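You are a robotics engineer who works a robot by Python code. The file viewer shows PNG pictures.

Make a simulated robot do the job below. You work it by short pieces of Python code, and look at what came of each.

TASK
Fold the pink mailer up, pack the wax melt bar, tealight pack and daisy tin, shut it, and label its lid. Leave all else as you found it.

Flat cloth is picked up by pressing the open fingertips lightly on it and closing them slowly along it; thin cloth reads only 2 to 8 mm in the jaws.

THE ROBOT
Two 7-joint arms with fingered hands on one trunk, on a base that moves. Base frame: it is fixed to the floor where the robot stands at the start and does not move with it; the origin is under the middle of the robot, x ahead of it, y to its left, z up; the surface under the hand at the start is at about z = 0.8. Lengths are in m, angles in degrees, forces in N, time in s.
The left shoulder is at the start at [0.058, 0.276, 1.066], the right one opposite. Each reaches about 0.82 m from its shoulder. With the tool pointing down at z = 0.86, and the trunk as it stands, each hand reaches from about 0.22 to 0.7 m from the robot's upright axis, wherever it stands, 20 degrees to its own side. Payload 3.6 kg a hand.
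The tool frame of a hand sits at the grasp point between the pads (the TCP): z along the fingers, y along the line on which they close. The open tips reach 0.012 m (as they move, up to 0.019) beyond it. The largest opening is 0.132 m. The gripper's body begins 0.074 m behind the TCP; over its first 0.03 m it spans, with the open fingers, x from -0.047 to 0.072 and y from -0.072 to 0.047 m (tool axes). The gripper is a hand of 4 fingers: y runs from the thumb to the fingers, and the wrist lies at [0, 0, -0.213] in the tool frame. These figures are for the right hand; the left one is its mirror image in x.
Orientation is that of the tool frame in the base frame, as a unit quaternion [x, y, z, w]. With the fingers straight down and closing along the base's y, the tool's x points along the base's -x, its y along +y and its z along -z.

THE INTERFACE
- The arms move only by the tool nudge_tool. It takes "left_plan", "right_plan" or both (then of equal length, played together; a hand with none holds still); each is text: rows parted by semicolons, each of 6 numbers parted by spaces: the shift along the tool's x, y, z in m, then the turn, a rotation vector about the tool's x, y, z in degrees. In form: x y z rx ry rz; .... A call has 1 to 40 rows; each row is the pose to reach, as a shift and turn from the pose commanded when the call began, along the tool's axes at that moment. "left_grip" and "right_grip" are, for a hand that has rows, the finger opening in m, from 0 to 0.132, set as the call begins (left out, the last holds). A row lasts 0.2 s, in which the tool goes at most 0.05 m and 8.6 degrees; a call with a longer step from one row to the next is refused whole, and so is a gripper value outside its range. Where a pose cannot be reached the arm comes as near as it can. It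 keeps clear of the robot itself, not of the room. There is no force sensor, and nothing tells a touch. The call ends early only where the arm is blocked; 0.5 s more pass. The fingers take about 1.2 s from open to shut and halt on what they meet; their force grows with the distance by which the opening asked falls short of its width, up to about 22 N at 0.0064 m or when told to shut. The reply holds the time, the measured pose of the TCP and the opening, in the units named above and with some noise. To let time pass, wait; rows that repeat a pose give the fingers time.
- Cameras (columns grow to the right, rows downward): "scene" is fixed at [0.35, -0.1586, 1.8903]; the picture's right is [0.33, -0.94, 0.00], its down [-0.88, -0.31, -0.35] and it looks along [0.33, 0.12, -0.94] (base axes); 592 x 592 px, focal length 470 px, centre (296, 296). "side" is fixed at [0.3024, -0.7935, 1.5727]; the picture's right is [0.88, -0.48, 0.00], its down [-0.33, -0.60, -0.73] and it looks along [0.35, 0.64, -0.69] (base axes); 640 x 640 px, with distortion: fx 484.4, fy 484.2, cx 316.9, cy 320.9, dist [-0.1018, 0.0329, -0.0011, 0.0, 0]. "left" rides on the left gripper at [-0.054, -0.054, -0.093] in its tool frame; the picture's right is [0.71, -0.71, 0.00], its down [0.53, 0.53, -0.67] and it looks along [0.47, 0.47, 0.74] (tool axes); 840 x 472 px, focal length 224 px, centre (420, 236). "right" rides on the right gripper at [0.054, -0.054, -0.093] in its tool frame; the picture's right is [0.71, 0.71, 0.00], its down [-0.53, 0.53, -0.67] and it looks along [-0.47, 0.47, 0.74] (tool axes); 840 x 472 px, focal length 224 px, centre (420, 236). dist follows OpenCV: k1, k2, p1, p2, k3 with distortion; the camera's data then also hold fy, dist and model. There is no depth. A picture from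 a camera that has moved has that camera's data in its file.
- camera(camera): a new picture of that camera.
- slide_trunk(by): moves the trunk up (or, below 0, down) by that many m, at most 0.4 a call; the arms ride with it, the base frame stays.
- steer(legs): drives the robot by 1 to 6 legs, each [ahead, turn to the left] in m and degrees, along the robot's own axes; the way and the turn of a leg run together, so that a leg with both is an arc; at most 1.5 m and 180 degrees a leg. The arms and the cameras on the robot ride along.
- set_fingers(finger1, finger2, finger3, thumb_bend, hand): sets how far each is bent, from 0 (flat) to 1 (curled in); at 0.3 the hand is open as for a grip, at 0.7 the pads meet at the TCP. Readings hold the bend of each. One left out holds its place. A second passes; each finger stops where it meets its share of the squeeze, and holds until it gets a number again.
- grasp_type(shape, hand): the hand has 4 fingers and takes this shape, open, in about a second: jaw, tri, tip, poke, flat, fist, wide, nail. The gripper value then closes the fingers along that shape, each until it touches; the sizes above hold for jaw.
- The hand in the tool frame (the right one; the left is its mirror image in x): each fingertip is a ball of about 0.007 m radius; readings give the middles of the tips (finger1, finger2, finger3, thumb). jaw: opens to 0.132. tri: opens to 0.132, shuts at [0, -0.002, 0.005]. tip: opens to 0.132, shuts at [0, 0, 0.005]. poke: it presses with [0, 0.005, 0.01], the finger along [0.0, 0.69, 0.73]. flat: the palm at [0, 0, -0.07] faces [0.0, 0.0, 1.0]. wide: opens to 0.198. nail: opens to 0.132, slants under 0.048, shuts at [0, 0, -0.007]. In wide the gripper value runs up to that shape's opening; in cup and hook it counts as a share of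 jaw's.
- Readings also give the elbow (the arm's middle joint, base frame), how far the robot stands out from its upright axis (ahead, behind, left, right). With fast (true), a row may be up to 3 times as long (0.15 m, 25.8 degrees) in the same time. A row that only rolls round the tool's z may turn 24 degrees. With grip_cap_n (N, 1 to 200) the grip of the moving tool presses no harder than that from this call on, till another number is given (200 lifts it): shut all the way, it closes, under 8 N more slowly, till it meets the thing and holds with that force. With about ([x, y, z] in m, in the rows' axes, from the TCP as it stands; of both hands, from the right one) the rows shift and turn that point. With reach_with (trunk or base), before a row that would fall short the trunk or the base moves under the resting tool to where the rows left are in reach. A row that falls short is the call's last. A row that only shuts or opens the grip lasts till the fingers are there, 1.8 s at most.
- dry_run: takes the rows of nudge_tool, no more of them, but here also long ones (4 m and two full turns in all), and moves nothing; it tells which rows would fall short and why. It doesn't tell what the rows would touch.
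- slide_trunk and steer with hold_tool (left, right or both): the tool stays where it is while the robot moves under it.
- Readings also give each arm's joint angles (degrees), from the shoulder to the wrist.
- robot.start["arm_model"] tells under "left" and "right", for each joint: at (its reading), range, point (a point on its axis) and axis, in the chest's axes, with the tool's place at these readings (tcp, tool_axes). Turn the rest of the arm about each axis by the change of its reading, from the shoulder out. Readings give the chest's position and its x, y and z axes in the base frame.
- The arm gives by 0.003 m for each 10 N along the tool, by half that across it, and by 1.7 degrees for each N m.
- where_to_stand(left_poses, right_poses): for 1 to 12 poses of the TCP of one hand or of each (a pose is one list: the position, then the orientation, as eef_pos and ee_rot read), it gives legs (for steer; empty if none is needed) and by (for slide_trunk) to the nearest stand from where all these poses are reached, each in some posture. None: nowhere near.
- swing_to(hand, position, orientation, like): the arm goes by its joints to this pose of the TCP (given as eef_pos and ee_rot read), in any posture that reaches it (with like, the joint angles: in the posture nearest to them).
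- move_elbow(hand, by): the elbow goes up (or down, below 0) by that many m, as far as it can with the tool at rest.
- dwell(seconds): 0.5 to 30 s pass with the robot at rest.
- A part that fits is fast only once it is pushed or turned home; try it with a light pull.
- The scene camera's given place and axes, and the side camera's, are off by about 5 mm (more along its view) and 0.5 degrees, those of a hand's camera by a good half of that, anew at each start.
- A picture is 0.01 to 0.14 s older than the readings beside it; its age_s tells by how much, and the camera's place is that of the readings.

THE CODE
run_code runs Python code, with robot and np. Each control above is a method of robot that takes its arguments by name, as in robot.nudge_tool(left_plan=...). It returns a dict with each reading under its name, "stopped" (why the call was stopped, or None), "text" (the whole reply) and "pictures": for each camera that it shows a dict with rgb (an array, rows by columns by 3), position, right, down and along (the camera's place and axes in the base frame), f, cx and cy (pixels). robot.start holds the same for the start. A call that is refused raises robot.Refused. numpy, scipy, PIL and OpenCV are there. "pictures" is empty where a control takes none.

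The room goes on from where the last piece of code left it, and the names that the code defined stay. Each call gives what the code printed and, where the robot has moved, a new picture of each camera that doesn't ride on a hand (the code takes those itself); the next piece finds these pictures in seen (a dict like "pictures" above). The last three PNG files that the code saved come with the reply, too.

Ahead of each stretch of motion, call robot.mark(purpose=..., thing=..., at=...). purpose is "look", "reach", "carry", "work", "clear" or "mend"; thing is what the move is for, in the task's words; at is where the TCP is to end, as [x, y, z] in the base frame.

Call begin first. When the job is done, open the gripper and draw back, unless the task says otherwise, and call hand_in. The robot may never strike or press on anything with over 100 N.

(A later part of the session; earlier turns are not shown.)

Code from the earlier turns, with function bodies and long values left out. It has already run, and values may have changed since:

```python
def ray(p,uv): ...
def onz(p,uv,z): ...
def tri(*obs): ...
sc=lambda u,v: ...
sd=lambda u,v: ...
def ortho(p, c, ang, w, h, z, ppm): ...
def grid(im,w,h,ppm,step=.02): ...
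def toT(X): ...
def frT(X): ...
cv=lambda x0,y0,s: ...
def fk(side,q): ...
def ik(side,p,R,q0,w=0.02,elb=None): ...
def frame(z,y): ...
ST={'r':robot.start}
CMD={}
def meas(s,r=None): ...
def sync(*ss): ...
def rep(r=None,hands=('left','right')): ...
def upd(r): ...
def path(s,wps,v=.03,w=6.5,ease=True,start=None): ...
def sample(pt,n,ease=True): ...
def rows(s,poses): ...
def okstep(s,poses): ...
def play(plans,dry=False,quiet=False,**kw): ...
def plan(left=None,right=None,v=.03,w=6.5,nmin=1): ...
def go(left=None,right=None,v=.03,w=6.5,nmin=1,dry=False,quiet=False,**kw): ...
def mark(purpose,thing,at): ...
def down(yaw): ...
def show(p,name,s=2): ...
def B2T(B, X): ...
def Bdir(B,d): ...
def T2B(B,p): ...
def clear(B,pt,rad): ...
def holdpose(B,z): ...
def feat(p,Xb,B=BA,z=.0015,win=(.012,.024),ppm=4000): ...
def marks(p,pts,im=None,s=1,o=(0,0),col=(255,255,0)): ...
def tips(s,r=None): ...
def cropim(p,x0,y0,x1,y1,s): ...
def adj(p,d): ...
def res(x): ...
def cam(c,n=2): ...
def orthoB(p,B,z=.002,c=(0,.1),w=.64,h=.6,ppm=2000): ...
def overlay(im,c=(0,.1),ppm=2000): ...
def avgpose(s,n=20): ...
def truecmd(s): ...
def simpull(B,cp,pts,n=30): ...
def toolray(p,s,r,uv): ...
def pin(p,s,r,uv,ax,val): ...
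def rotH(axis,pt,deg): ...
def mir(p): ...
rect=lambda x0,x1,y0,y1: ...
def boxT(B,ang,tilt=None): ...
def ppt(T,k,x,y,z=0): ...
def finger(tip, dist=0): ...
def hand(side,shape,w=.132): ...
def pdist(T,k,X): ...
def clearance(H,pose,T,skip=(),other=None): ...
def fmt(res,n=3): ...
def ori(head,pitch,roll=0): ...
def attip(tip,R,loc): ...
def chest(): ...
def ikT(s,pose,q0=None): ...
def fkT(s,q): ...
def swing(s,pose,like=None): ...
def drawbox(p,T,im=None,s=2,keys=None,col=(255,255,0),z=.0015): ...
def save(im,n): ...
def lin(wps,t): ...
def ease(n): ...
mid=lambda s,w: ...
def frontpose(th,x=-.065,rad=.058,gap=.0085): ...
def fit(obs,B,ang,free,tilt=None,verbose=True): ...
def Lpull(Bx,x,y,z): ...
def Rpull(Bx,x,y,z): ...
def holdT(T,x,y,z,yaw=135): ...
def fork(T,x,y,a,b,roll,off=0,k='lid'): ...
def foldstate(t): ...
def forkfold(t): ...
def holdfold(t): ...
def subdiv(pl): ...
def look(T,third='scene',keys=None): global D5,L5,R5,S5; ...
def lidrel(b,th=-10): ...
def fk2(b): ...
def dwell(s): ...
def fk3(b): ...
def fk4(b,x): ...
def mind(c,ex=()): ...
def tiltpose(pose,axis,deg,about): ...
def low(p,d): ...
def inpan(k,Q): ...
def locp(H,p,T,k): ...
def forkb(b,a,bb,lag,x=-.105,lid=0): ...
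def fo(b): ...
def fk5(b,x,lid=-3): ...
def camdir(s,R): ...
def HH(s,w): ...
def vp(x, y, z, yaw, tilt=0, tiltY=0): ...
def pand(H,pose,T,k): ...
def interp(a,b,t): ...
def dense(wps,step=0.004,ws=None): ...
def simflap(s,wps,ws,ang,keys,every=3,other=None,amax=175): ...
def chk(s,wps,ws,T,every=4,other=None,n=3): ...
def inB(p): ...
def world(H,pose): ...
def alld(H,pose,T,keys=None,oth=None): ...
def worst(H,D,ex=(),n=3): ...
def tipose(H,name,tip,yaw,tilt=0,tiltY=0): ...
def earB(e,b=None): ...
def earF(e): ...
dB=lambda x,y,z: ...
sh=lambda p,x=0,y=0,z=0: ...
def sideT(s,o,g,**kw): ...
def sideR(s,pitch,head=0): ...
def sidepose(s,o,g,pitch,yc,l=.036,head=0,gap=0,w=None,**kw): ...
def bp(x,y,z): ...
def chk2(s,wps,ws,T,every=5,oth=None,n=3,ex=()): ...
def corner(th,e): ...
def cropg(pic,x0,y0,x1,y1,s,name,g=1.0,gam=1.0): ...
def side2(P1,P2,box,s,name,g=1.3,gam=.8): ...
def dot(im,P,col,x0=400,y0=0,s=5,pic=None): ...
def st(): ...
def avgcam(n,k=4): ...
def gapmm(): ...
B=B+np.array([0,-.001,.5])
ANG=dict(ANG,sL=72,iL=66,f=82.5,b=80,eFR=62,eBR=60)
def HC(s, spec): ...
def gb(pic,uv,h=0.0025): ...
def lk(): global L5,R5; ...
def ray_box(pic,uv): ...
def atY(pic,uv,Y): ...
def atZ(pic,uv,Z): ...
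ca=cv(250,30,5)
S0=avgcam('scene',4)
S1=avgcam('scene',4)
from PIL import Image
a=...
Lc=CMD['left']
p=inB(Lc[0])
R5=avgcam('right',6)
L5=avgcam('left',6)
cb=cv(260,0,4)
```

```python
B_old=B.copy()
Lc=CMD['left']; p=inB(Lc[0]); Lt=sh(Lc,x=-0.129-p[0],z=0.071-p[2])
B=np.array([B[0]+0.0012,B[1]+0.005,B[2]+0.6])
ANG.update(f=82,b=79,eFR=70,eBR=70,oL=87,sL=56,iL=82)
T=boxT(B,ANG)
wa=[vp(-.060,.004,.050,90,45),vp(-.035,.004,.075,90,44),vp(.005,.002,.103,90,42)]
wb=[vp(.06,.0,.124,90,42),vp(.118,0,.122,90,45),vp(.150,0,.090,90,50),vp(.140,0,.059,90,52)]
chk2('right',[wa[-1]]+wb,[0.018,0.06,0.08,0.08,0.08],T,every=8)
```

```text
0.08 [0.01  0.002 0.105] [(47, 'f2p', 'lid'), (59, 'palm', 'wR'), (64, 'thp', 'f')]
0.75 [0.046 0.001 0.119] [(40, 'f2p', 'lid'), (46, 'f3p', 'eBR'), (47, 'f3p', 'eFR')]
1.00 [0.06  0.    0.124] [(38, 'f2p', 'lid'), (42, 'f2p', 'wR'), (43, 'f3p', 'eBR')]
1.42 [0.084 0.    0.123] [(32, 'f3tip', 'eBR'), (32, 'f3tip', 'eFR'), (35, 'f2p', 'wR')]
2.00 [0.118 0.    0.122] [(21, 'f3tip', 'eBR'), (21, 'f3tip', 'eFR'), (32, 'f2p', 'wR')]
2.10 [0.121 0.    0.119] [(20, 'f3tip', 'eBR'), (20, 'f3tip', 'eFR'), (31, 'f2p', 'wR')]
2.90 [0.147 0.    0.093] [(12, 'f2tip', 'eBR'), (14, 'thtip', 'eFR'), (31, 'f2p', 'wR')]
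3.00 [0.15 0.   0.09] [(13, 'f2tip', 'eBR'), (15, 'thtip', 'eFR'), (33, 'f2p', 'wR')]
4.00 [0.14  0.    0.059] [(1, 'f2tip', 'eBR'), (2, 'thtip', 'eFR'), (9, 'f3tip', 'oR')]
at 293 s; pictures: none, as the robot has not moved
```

```python
mark('mend','pink mailer: squeeze long walls upright again',vp(.107,0,.056,90,52)[0])
r=go(left=[Lt],right=wa,v=0.03,w=5)
wb[-1]=vp(.143,0,.059,90,52)
r=go(right=wb,v=0.035,w=5,right_grip=0.082)
r=robot.set_fingers(finger2=0.03,thumb_bend=0.03,hand='right'); upd(r)
print(ST['r']['right_bend'],ST['r']['right_fingertips'])
st(); print(np.round([inB(p) for p in tips('right')],4))
T=boxT(B,dict(ANG,iL=75))
look(T)
```

```text
TEXT ["left joints allow a turn about the tool's z of: [160.0, -190.0]", "right joints allow a turn about the tool's z of: [140.0, -360.0]"]
left p [ 0.5161 -0.2396  0.8776] err mm [ 0.8 -0.6  6.6] rot err [-0.4 -0.4  0.2] w 0.0187 q [17.9, 47.4, -51.2, 108.9, 85.6, -43.8, -13.3] elbow [0.304 0.13  1.071]
right p [ 0.5178 -0.3667  0.9031] err mm [0.7 1.2 0.1] rot err [ 0.1  0.1 -0.1] w 0.019 q [21.8, 30.1, -50.6, 115.0, 54.8, -63.3, 62.8] elbow [ 0.396 -0.768  1.027]
TEXT ["right joints allow a turn about the tool's z of: [150.0, -190.0]"]
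right p [ 0.5201 -0.5069  0.8584] err mm [-0.  -0.9 -0.6] rot err [ 0.1 -0.1  0.3] w 0.0818 q [6.3, 47.7, -39.5, 107.7, 88.2, -50.2, 21.4] elbow [ 0.319 -0.862  1.059]
[0.46, 0.16, 0.45, 0.31] [[0.0473, -0.0003, 0.006], [-0.0001, 0.0881, -0.0034], [-0.0478, 0.0002, 0.0045], [-0.0004, -0.0894, -0.006]]
R [ 0.144  -0.0003  0.0587] f1 [ 0.1102 -0.0007  0.0923]  L [-0.123   0.0052  0.0777] [array([-0.1115, -0.0056,  0.0832]), array([-0.112 ,  0.0168,  0.083 ]), array([-0.1251,  0.0156,  0.0664])]
[[ 0.1102 -0.0007  0.0923]
 [ 0.1466  0.0878  0.0609]
 [ 0.1698  0.0001  0.0182]
 [ 0.1491 -0.0897  0.0619]]
at 298 s; pictures: scene, side, a.png, b.png, c.png
```

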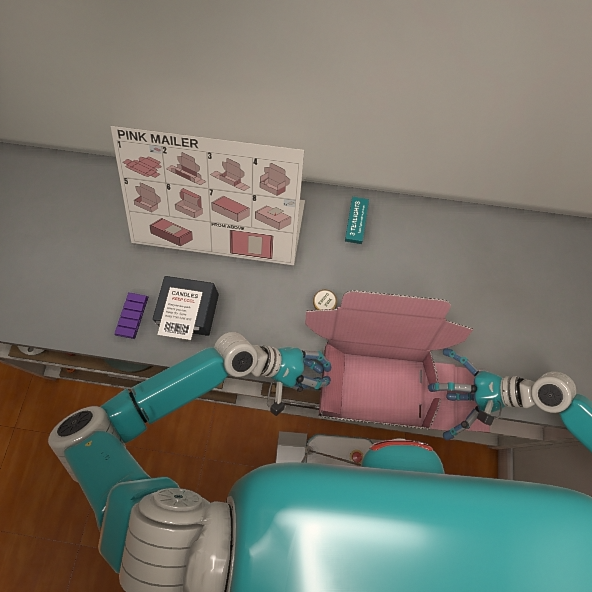

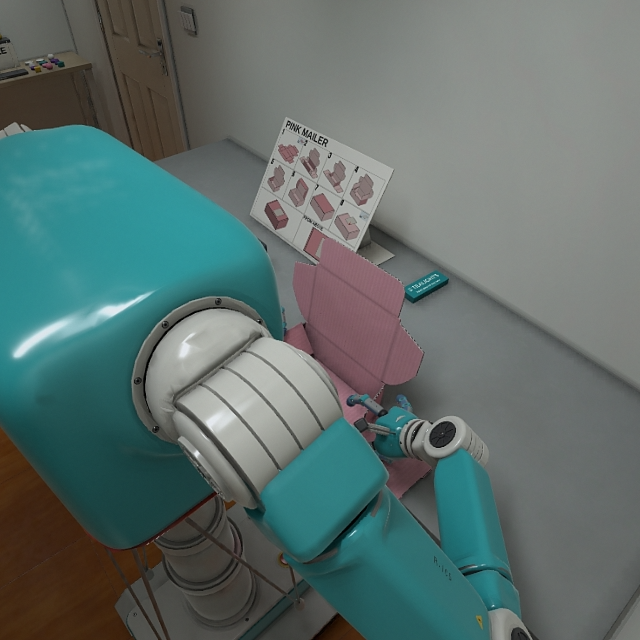

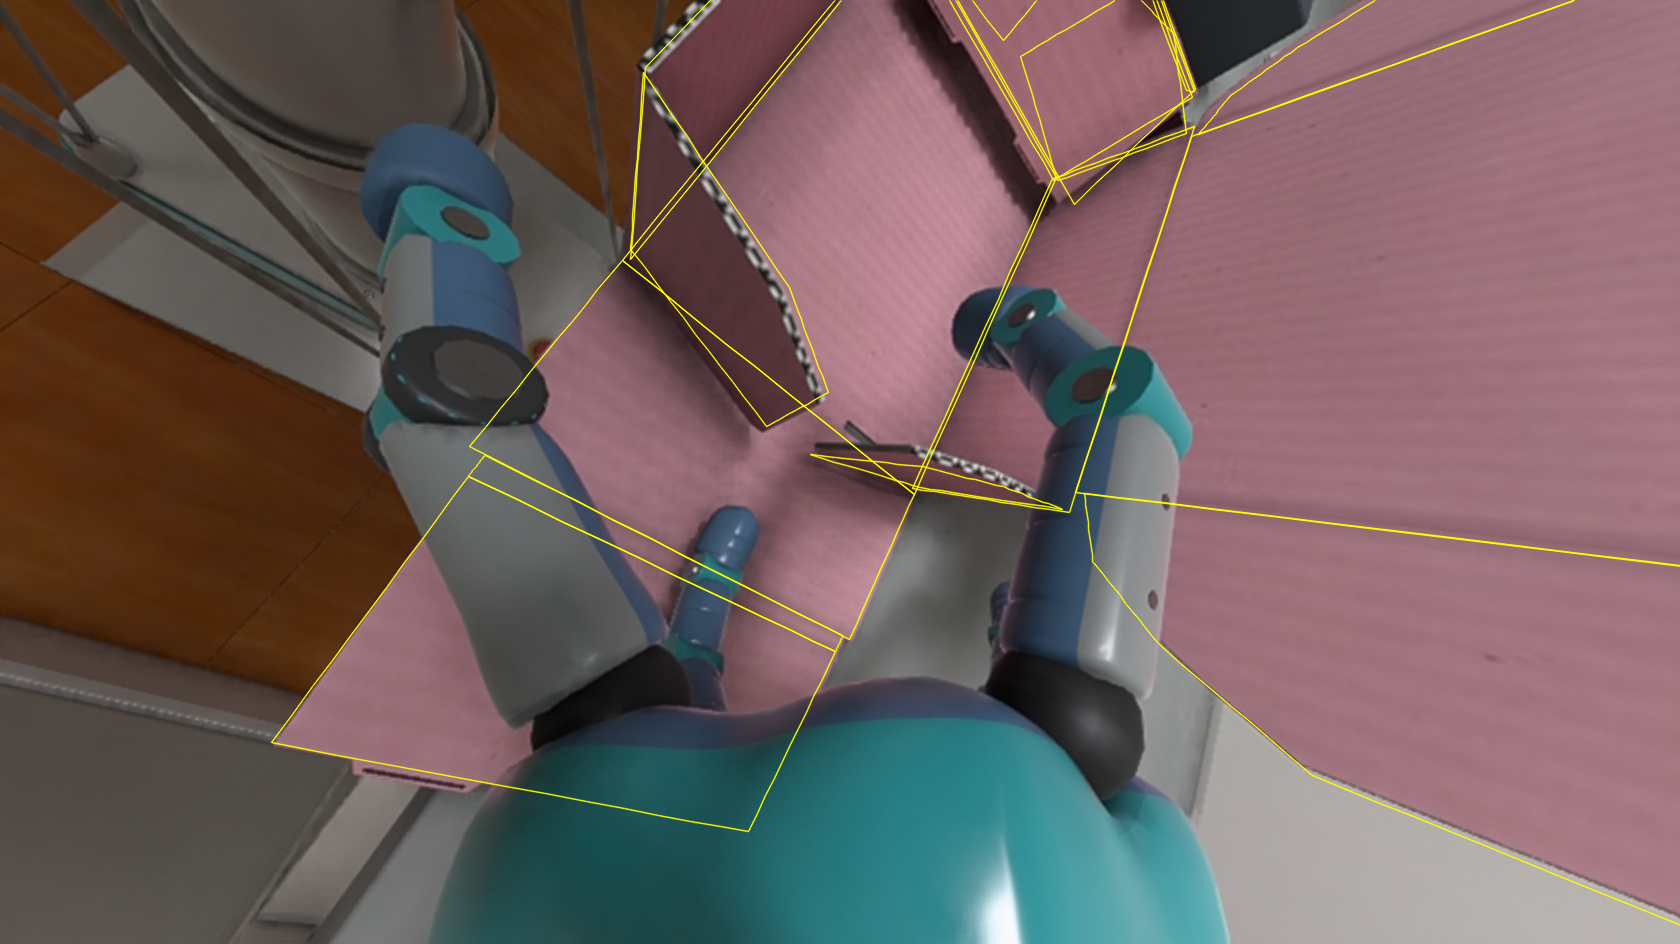

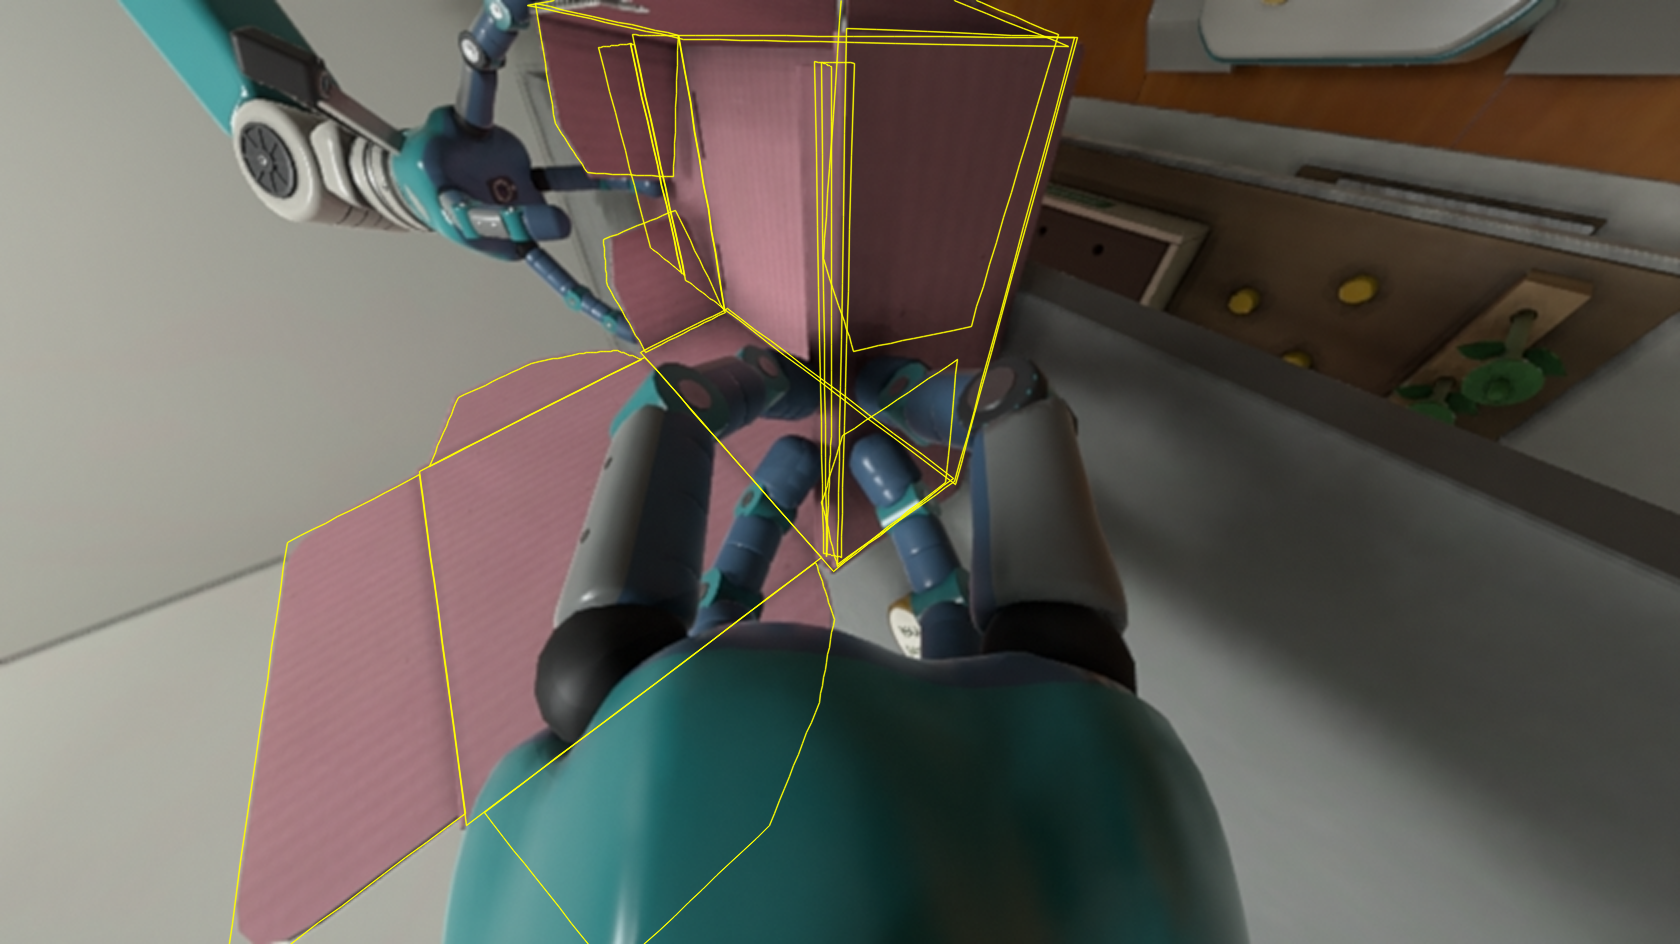

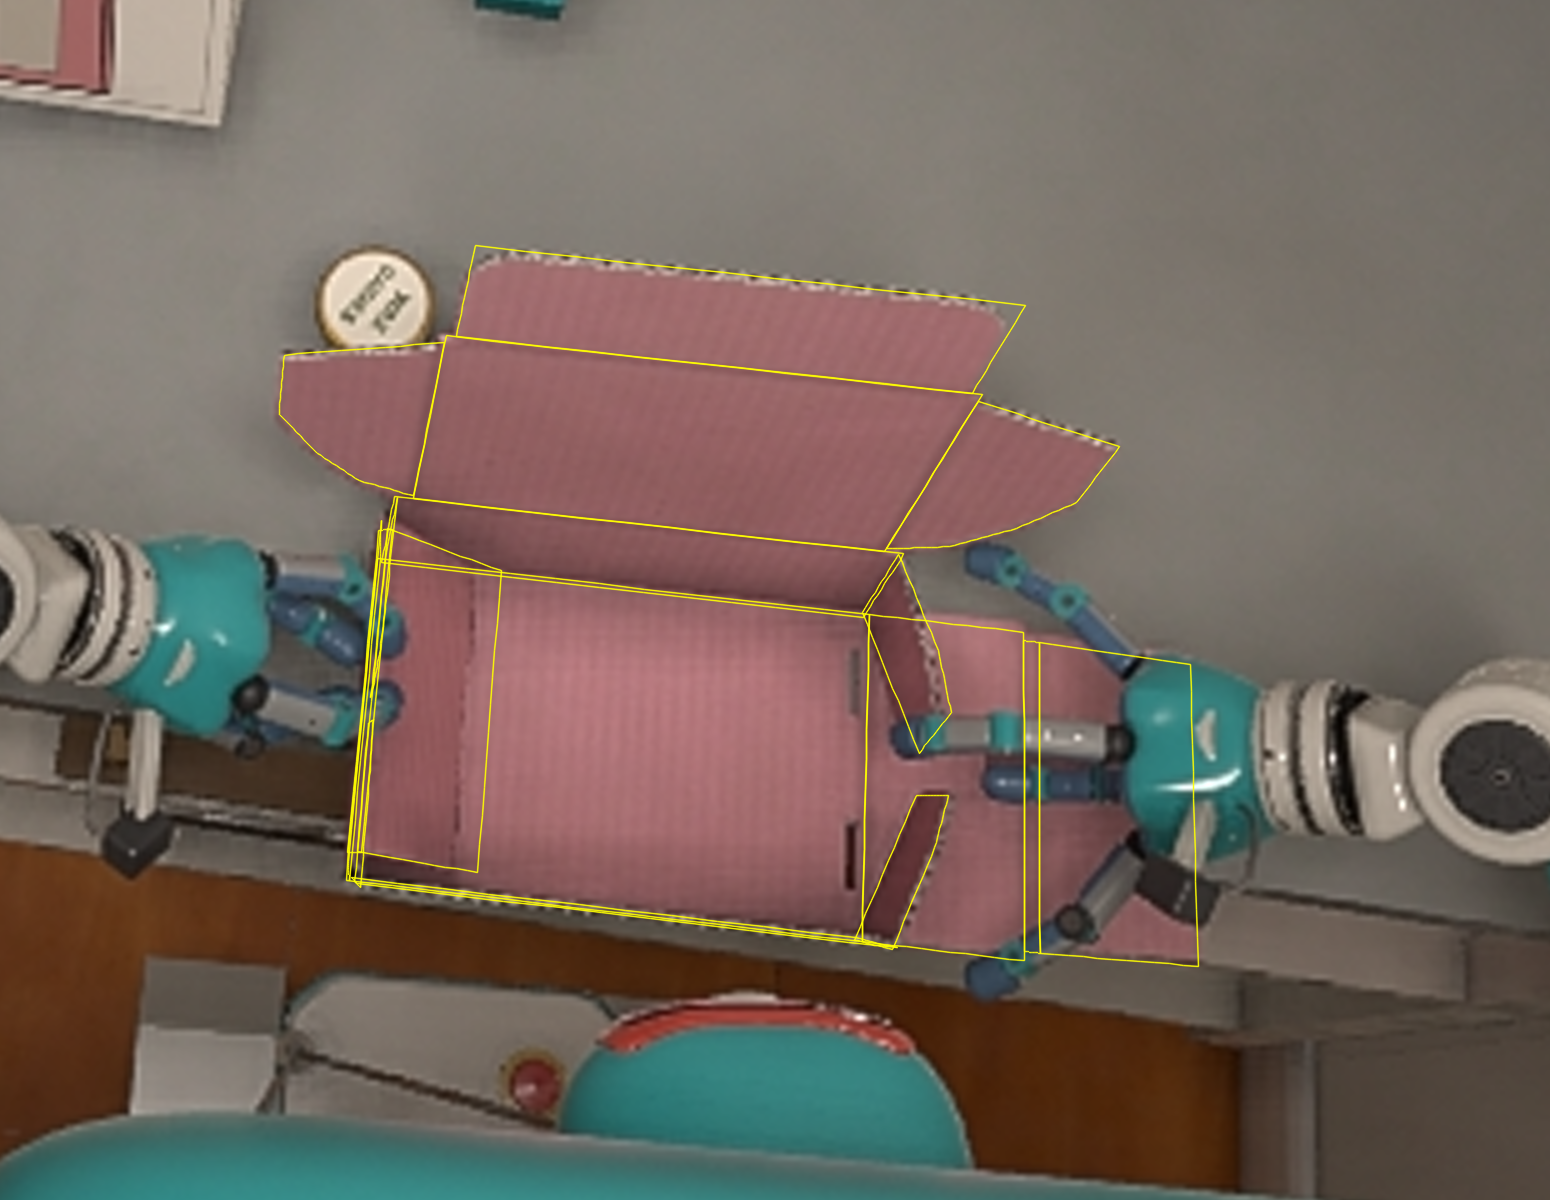

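```python
r=go(right=[vp(.120,0.001,.0555,90,52)],v=0.008,nmin=3)
ft=np.array(ST['r']['right_fingertips']); print(ST['r']['right_bend'],ft)
if ft[1,1]>0.094 and ft[3,1]<-0.094:
    r=go(right=[vp(.106,0.0,.054,90,52)],v=0.008,nmin=2)
    r=robot.set_fingers(finger2=0.23,thumb_bend=0.21,hand='right'); upd(r)
    print(ST['r']['right_bend'],ST['r']['right_fingertips'])
st(); print(np.round([inB(p) for p in tips('right')],4))
T=boxT(B,dict(ANG,f=90,b=90,oL=90,sL=60,iL=82))
look(T)
```

```text
TEXT ["right joints allow a turn about the tool's z of: [150.0, -190.0]"]
right p [ 0.5205 -0.4829  0.8556] err mm [ 0.2 -0.   0.1] rot err [ 0.1 -0.1  0.1] w 0.0947 q [8.1, 44.8, -41.6, 107.3, 84.2, -49.6, 25.2] elbow [ 0.327 -0.85   1.051]
[0.46, 0.0, 0.45, 0.0] [[ 0.0473 -0.0003  0.006 ]
 [-0.0005  0.0993 -0.0125]
 [-0.0478  0.0002  0.0045]
 [-0.0002 -0.098  -0.0122]]
TEXT ["right joints allow a turn about the tool's z of: [150.0, -200.0]"]
right p [ 0.5193 -0.47    0.8538] err mm [ 0.5 -1.1 -0.2] rot err [ 0.1 -0.1  0.1] w 0.0947 q [8.7, 43.1, -42.8, 107.4, 81.6, -49.2, 27.4] elbow [ 0.33  -0.842  1.045]
[0.46, 0.2, 0.45, 0.31] [[0.0473, -0.0003, 0.006], [0.0003, 0.0828, 0.0005], [-0.0478, 0.0002, 0.0045], [0.0008, -0.0812, 0.0009]]
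R [0.1082 0.0015 0.0546] f1 [0.0743 0.001  0.0881]  L [-0.1227  0.0055  0.0769] [array([-0.1127, -0.0052,  0.0827]), array([-0.1134,  0.0165,  0.0819]), array([-0.1267,  0.0175,  0.064 ])]
[[ 0.0743  0.001   0.0881]
 [ 0.1077  0.0843  0.055 ]
 [ 0.1341  0.0018  0.0142]
 [ 0.1069 -0.0797  0.0542]]
at 301 s; pictures: scene, side, a.png, b.png, c.png
```

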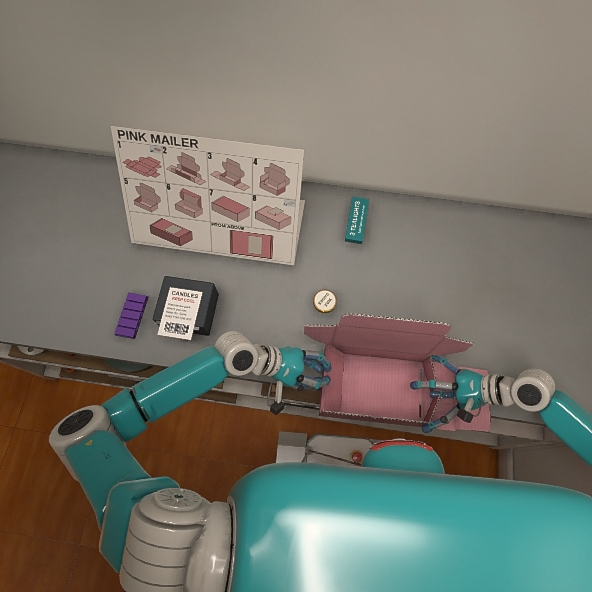

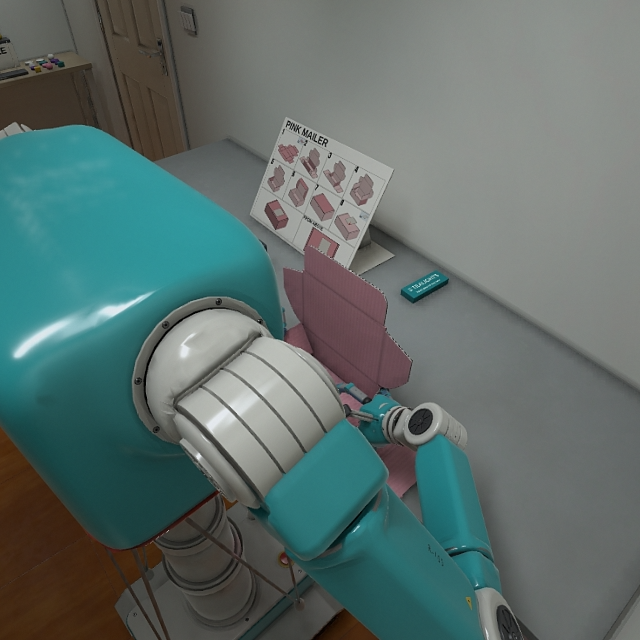

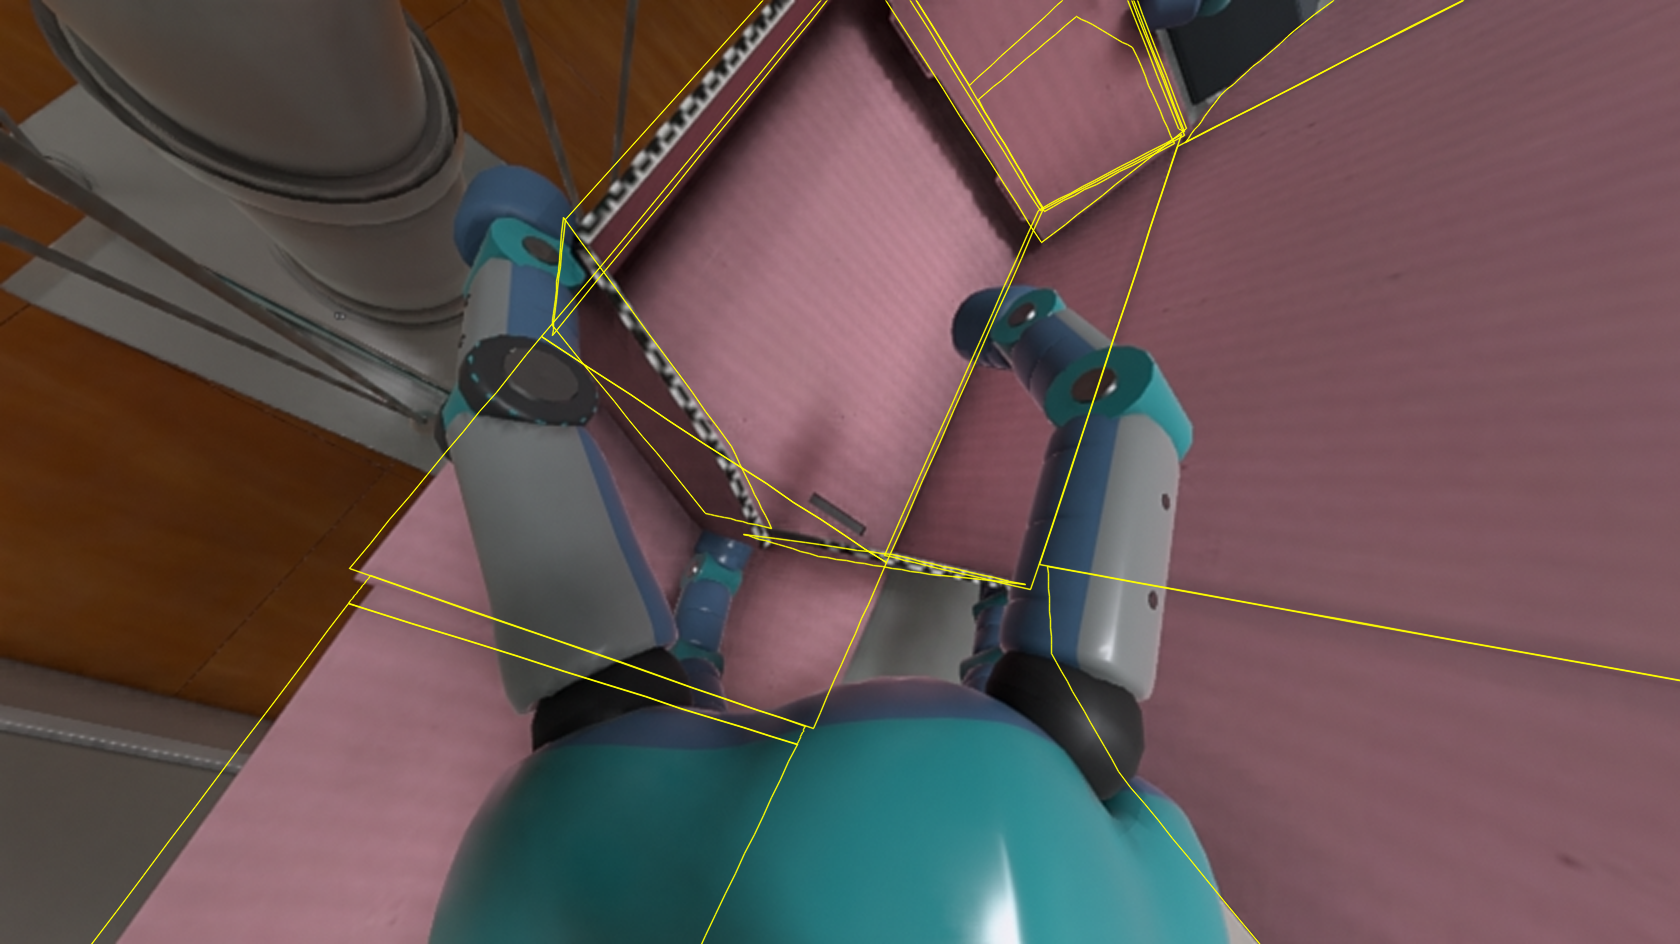

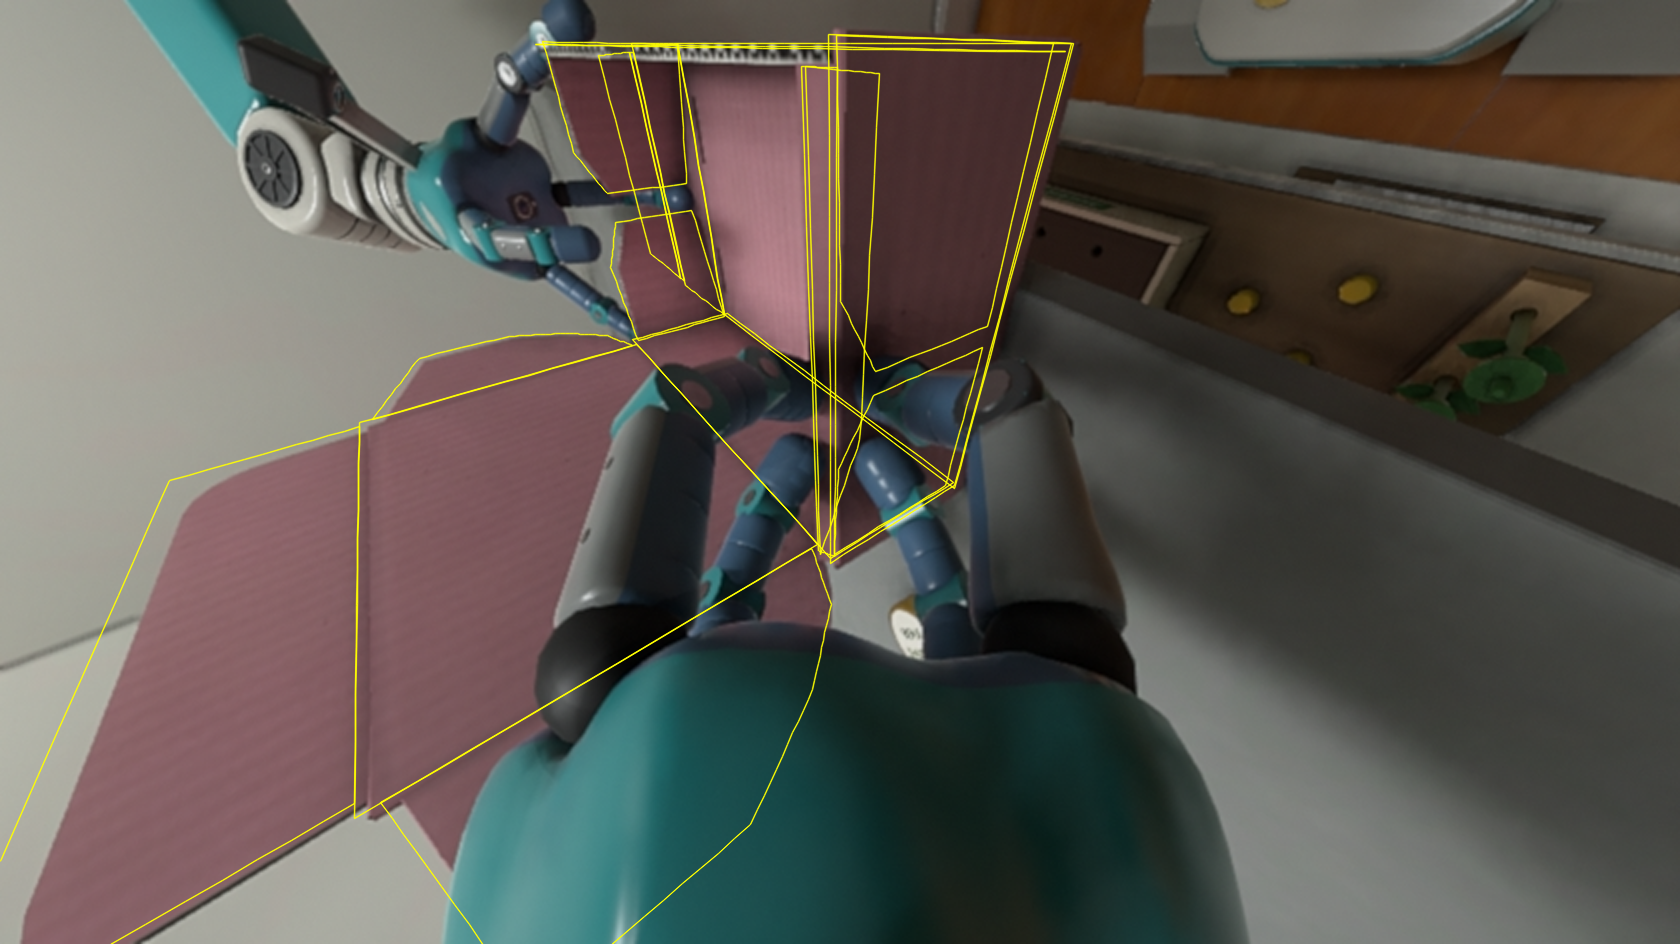

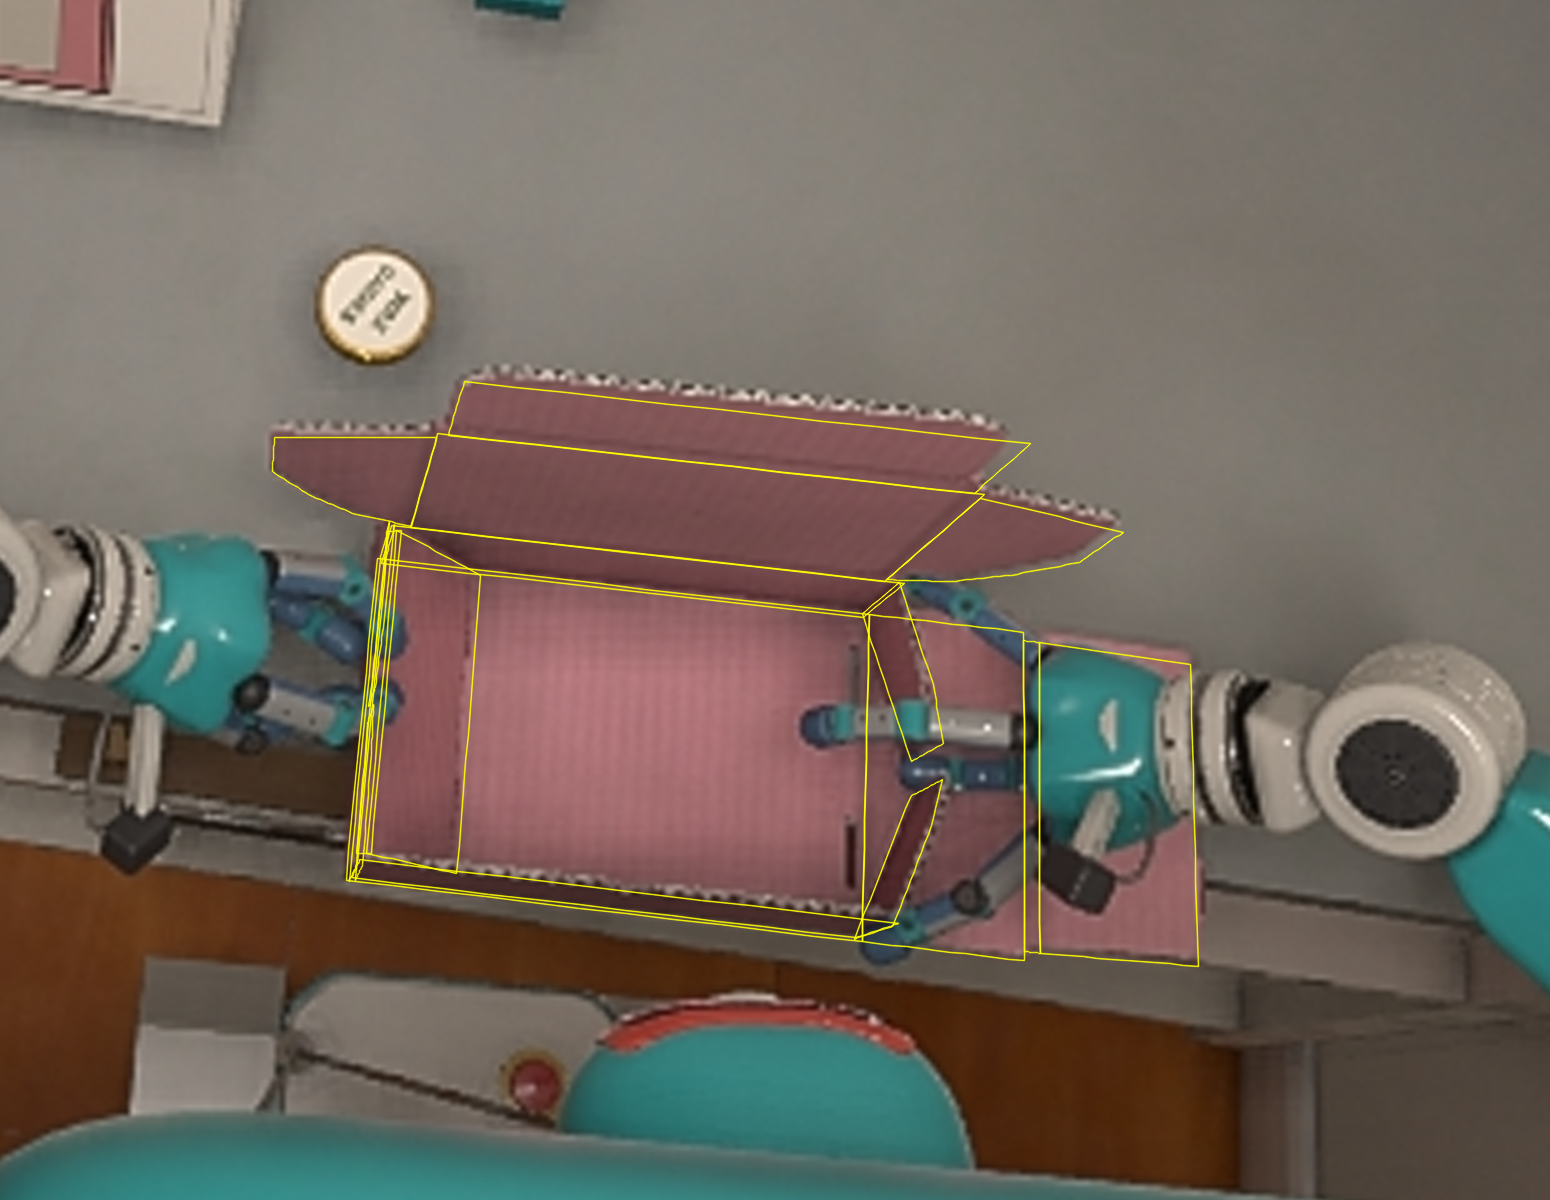

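```python
def lz():
    global R5,L5
    R5=avgcam('right',4); L5=avgcam('left',6)
    cropg(L5,385,0,465,70,18,'b.png',1.3,0.7)
    cropg(L5,370,160,470,300,9,'c.png',1.6,0.7)
    cropg(R5,440,0,640,130,8,'a.png',1.3,0.8)
lz()
```

```text
at 301 s; pictures: b.png, c.png, a.png
```

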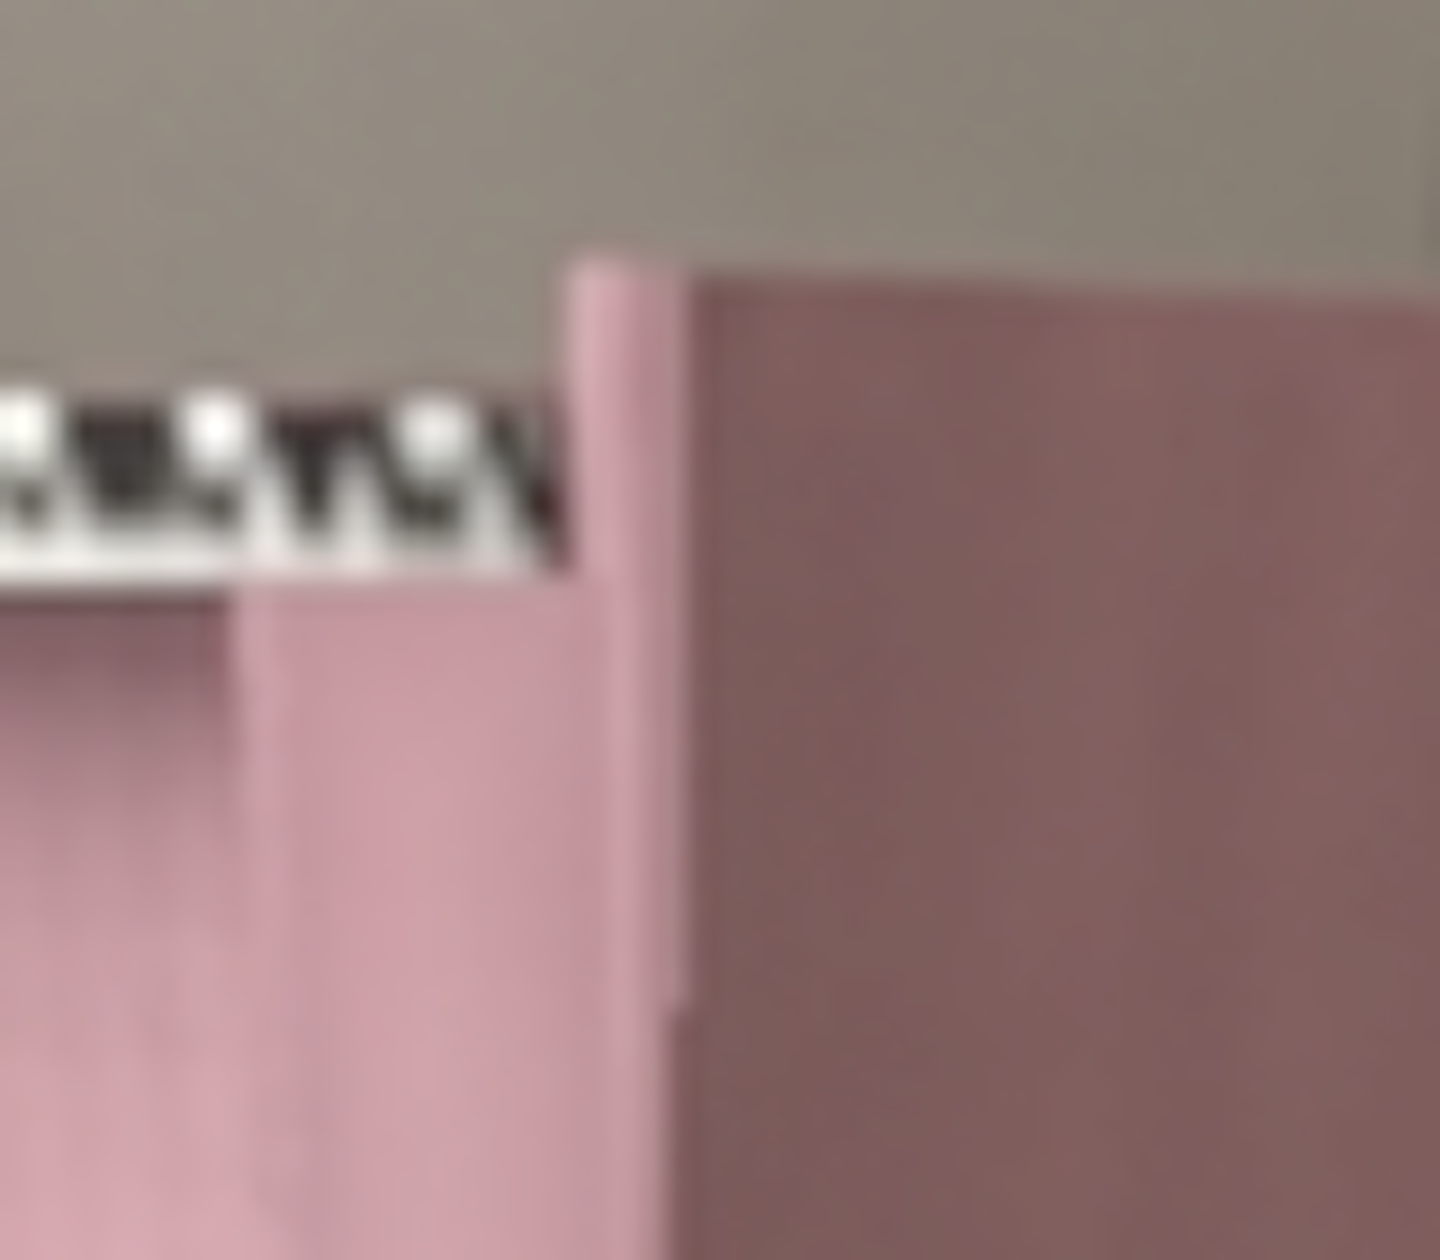

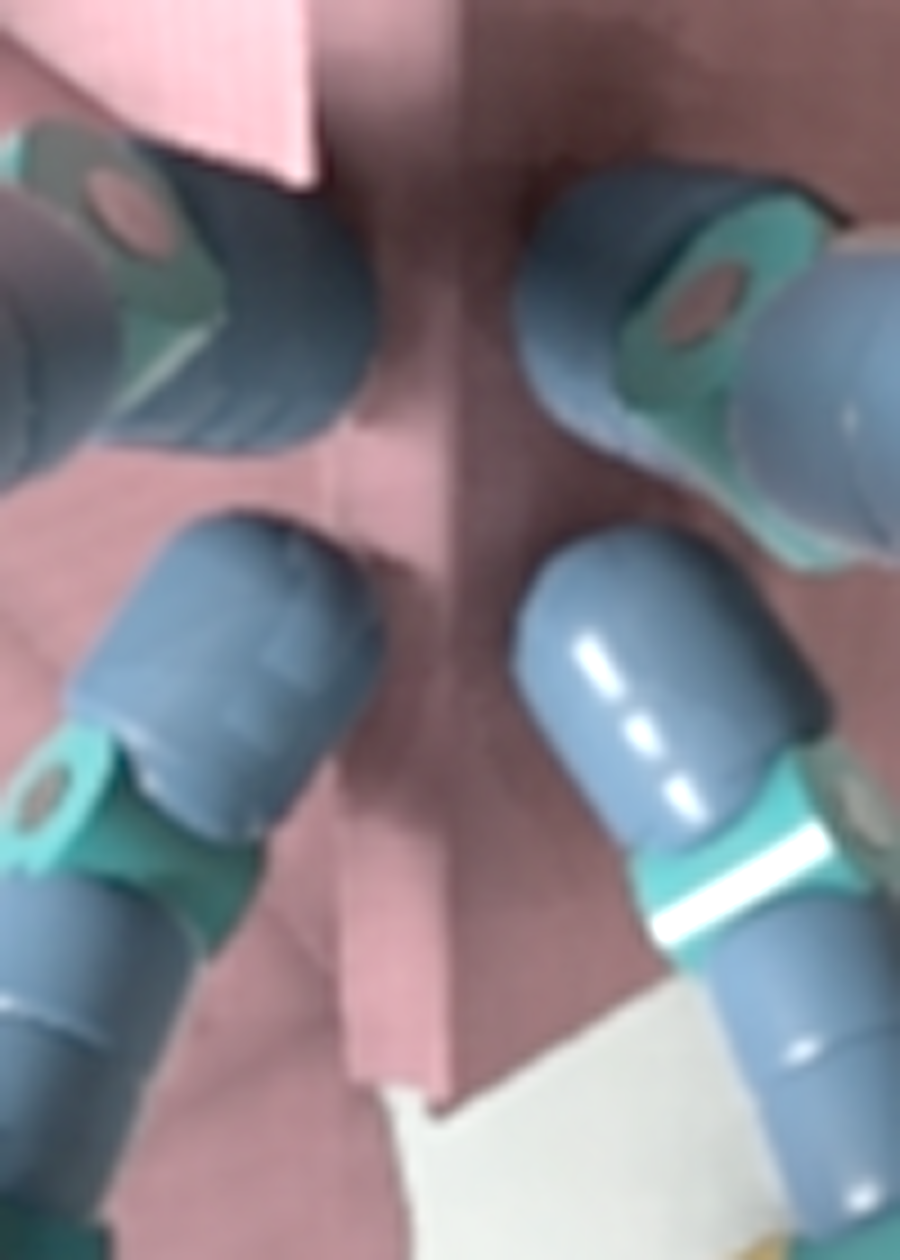

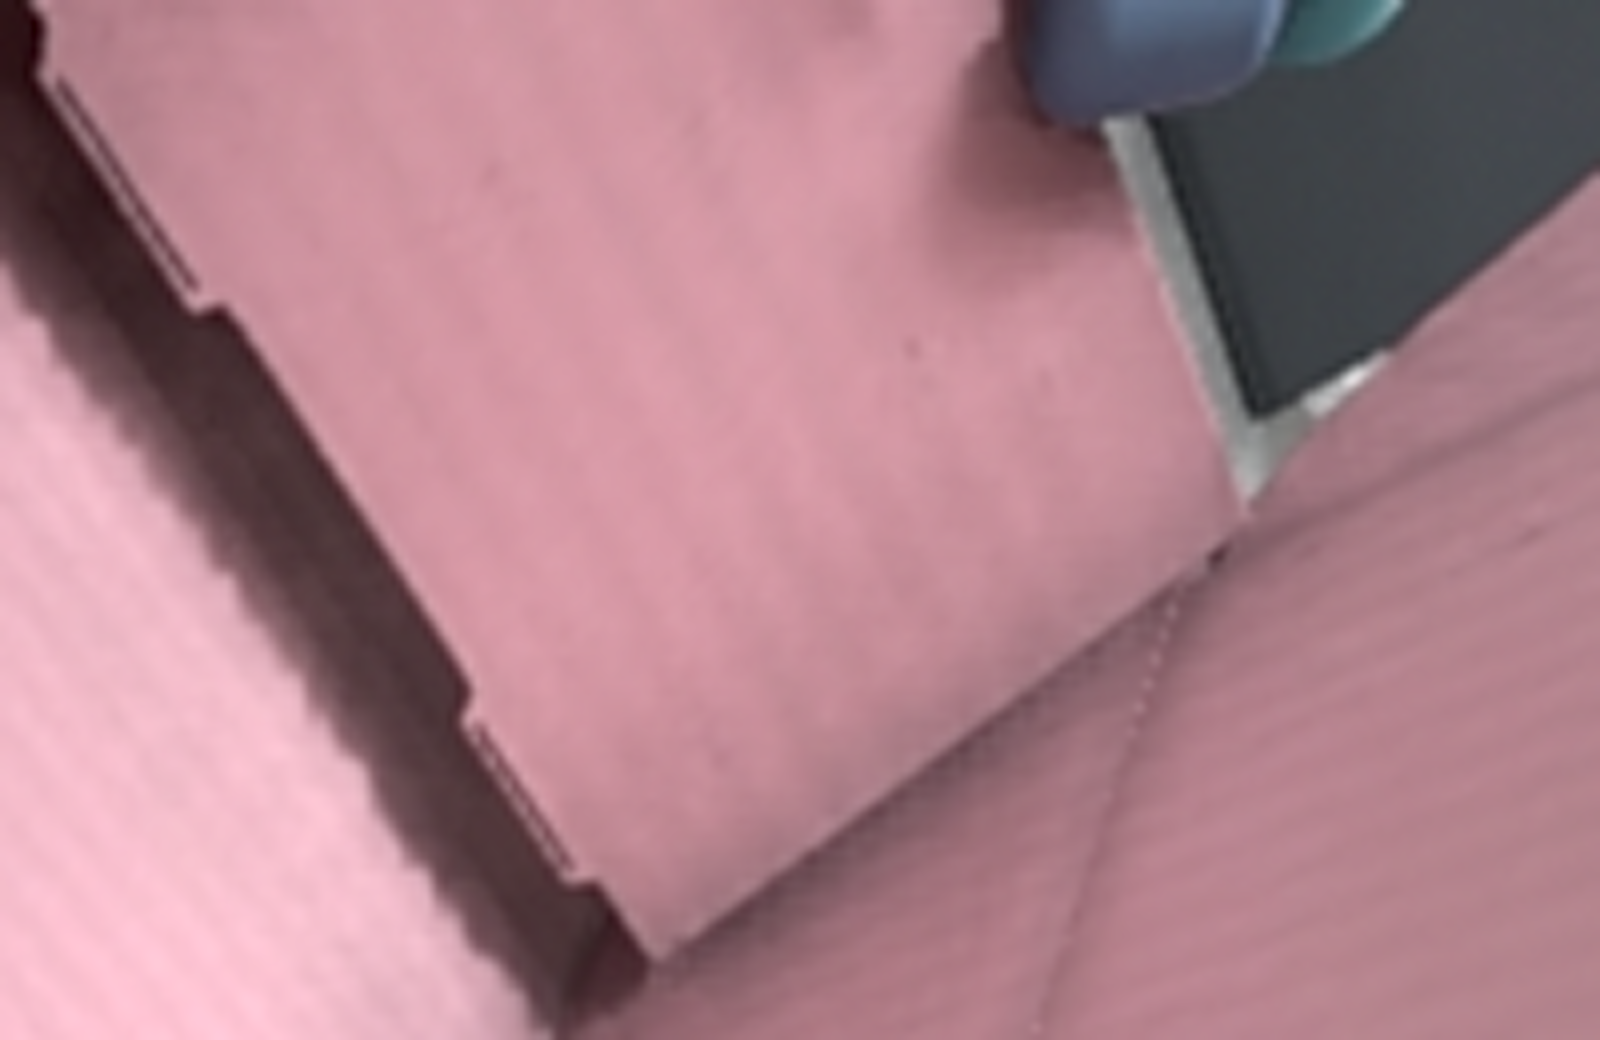

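```python
Lc=CMD['left']; p=inB(Lc[0]); print(p)
mark('work','pink mailer: close left wall over the ears',vp(-.121,.005,.074,45,-52)[0])
r=go(left=[sh(Lc,x=-0.1205-p[0],z=0.063-p[2])],v=0.003,nmin=3)
st(); print(ST['r']['left_fingertips']); lz()
```

```text
[-0.124   0.0047  0.071 ]
TEXT ["left joints allow a turn about the tool's z of: [150.0, -190.0]"]
left p [ 0.5158 -0.2399  0.8762] err mm [ 0.4  2.5 13.2] rot err [-0.4 -0.9 -0.1] w 0.0176 q [18.1, 47.1, -51.3, 108.4, 85.9, -43.9, -14.3] elbow [0.305 0.131 1.072]
R [0.1079 0.0014 0.0546] f1 [0.0741 0.0011 0.0882]  L [-0.123   0.0052  0.0762] [array([-0.1118, -0.0058,  0.0824]), array([-0.1132,  0.0175,  0.0827]), array([-0.1261,  0.0165,  0.0639])]
[[-0.0162, 0.0003, 0.0048], [0.0006, 0.0164, 0.0042], [0.0161, -0.0003, 0.0054], [-0.0004, -0.0149, 0.0045]]
at 302 s; pictures: scene, side, b.png, c.png, a.png
```

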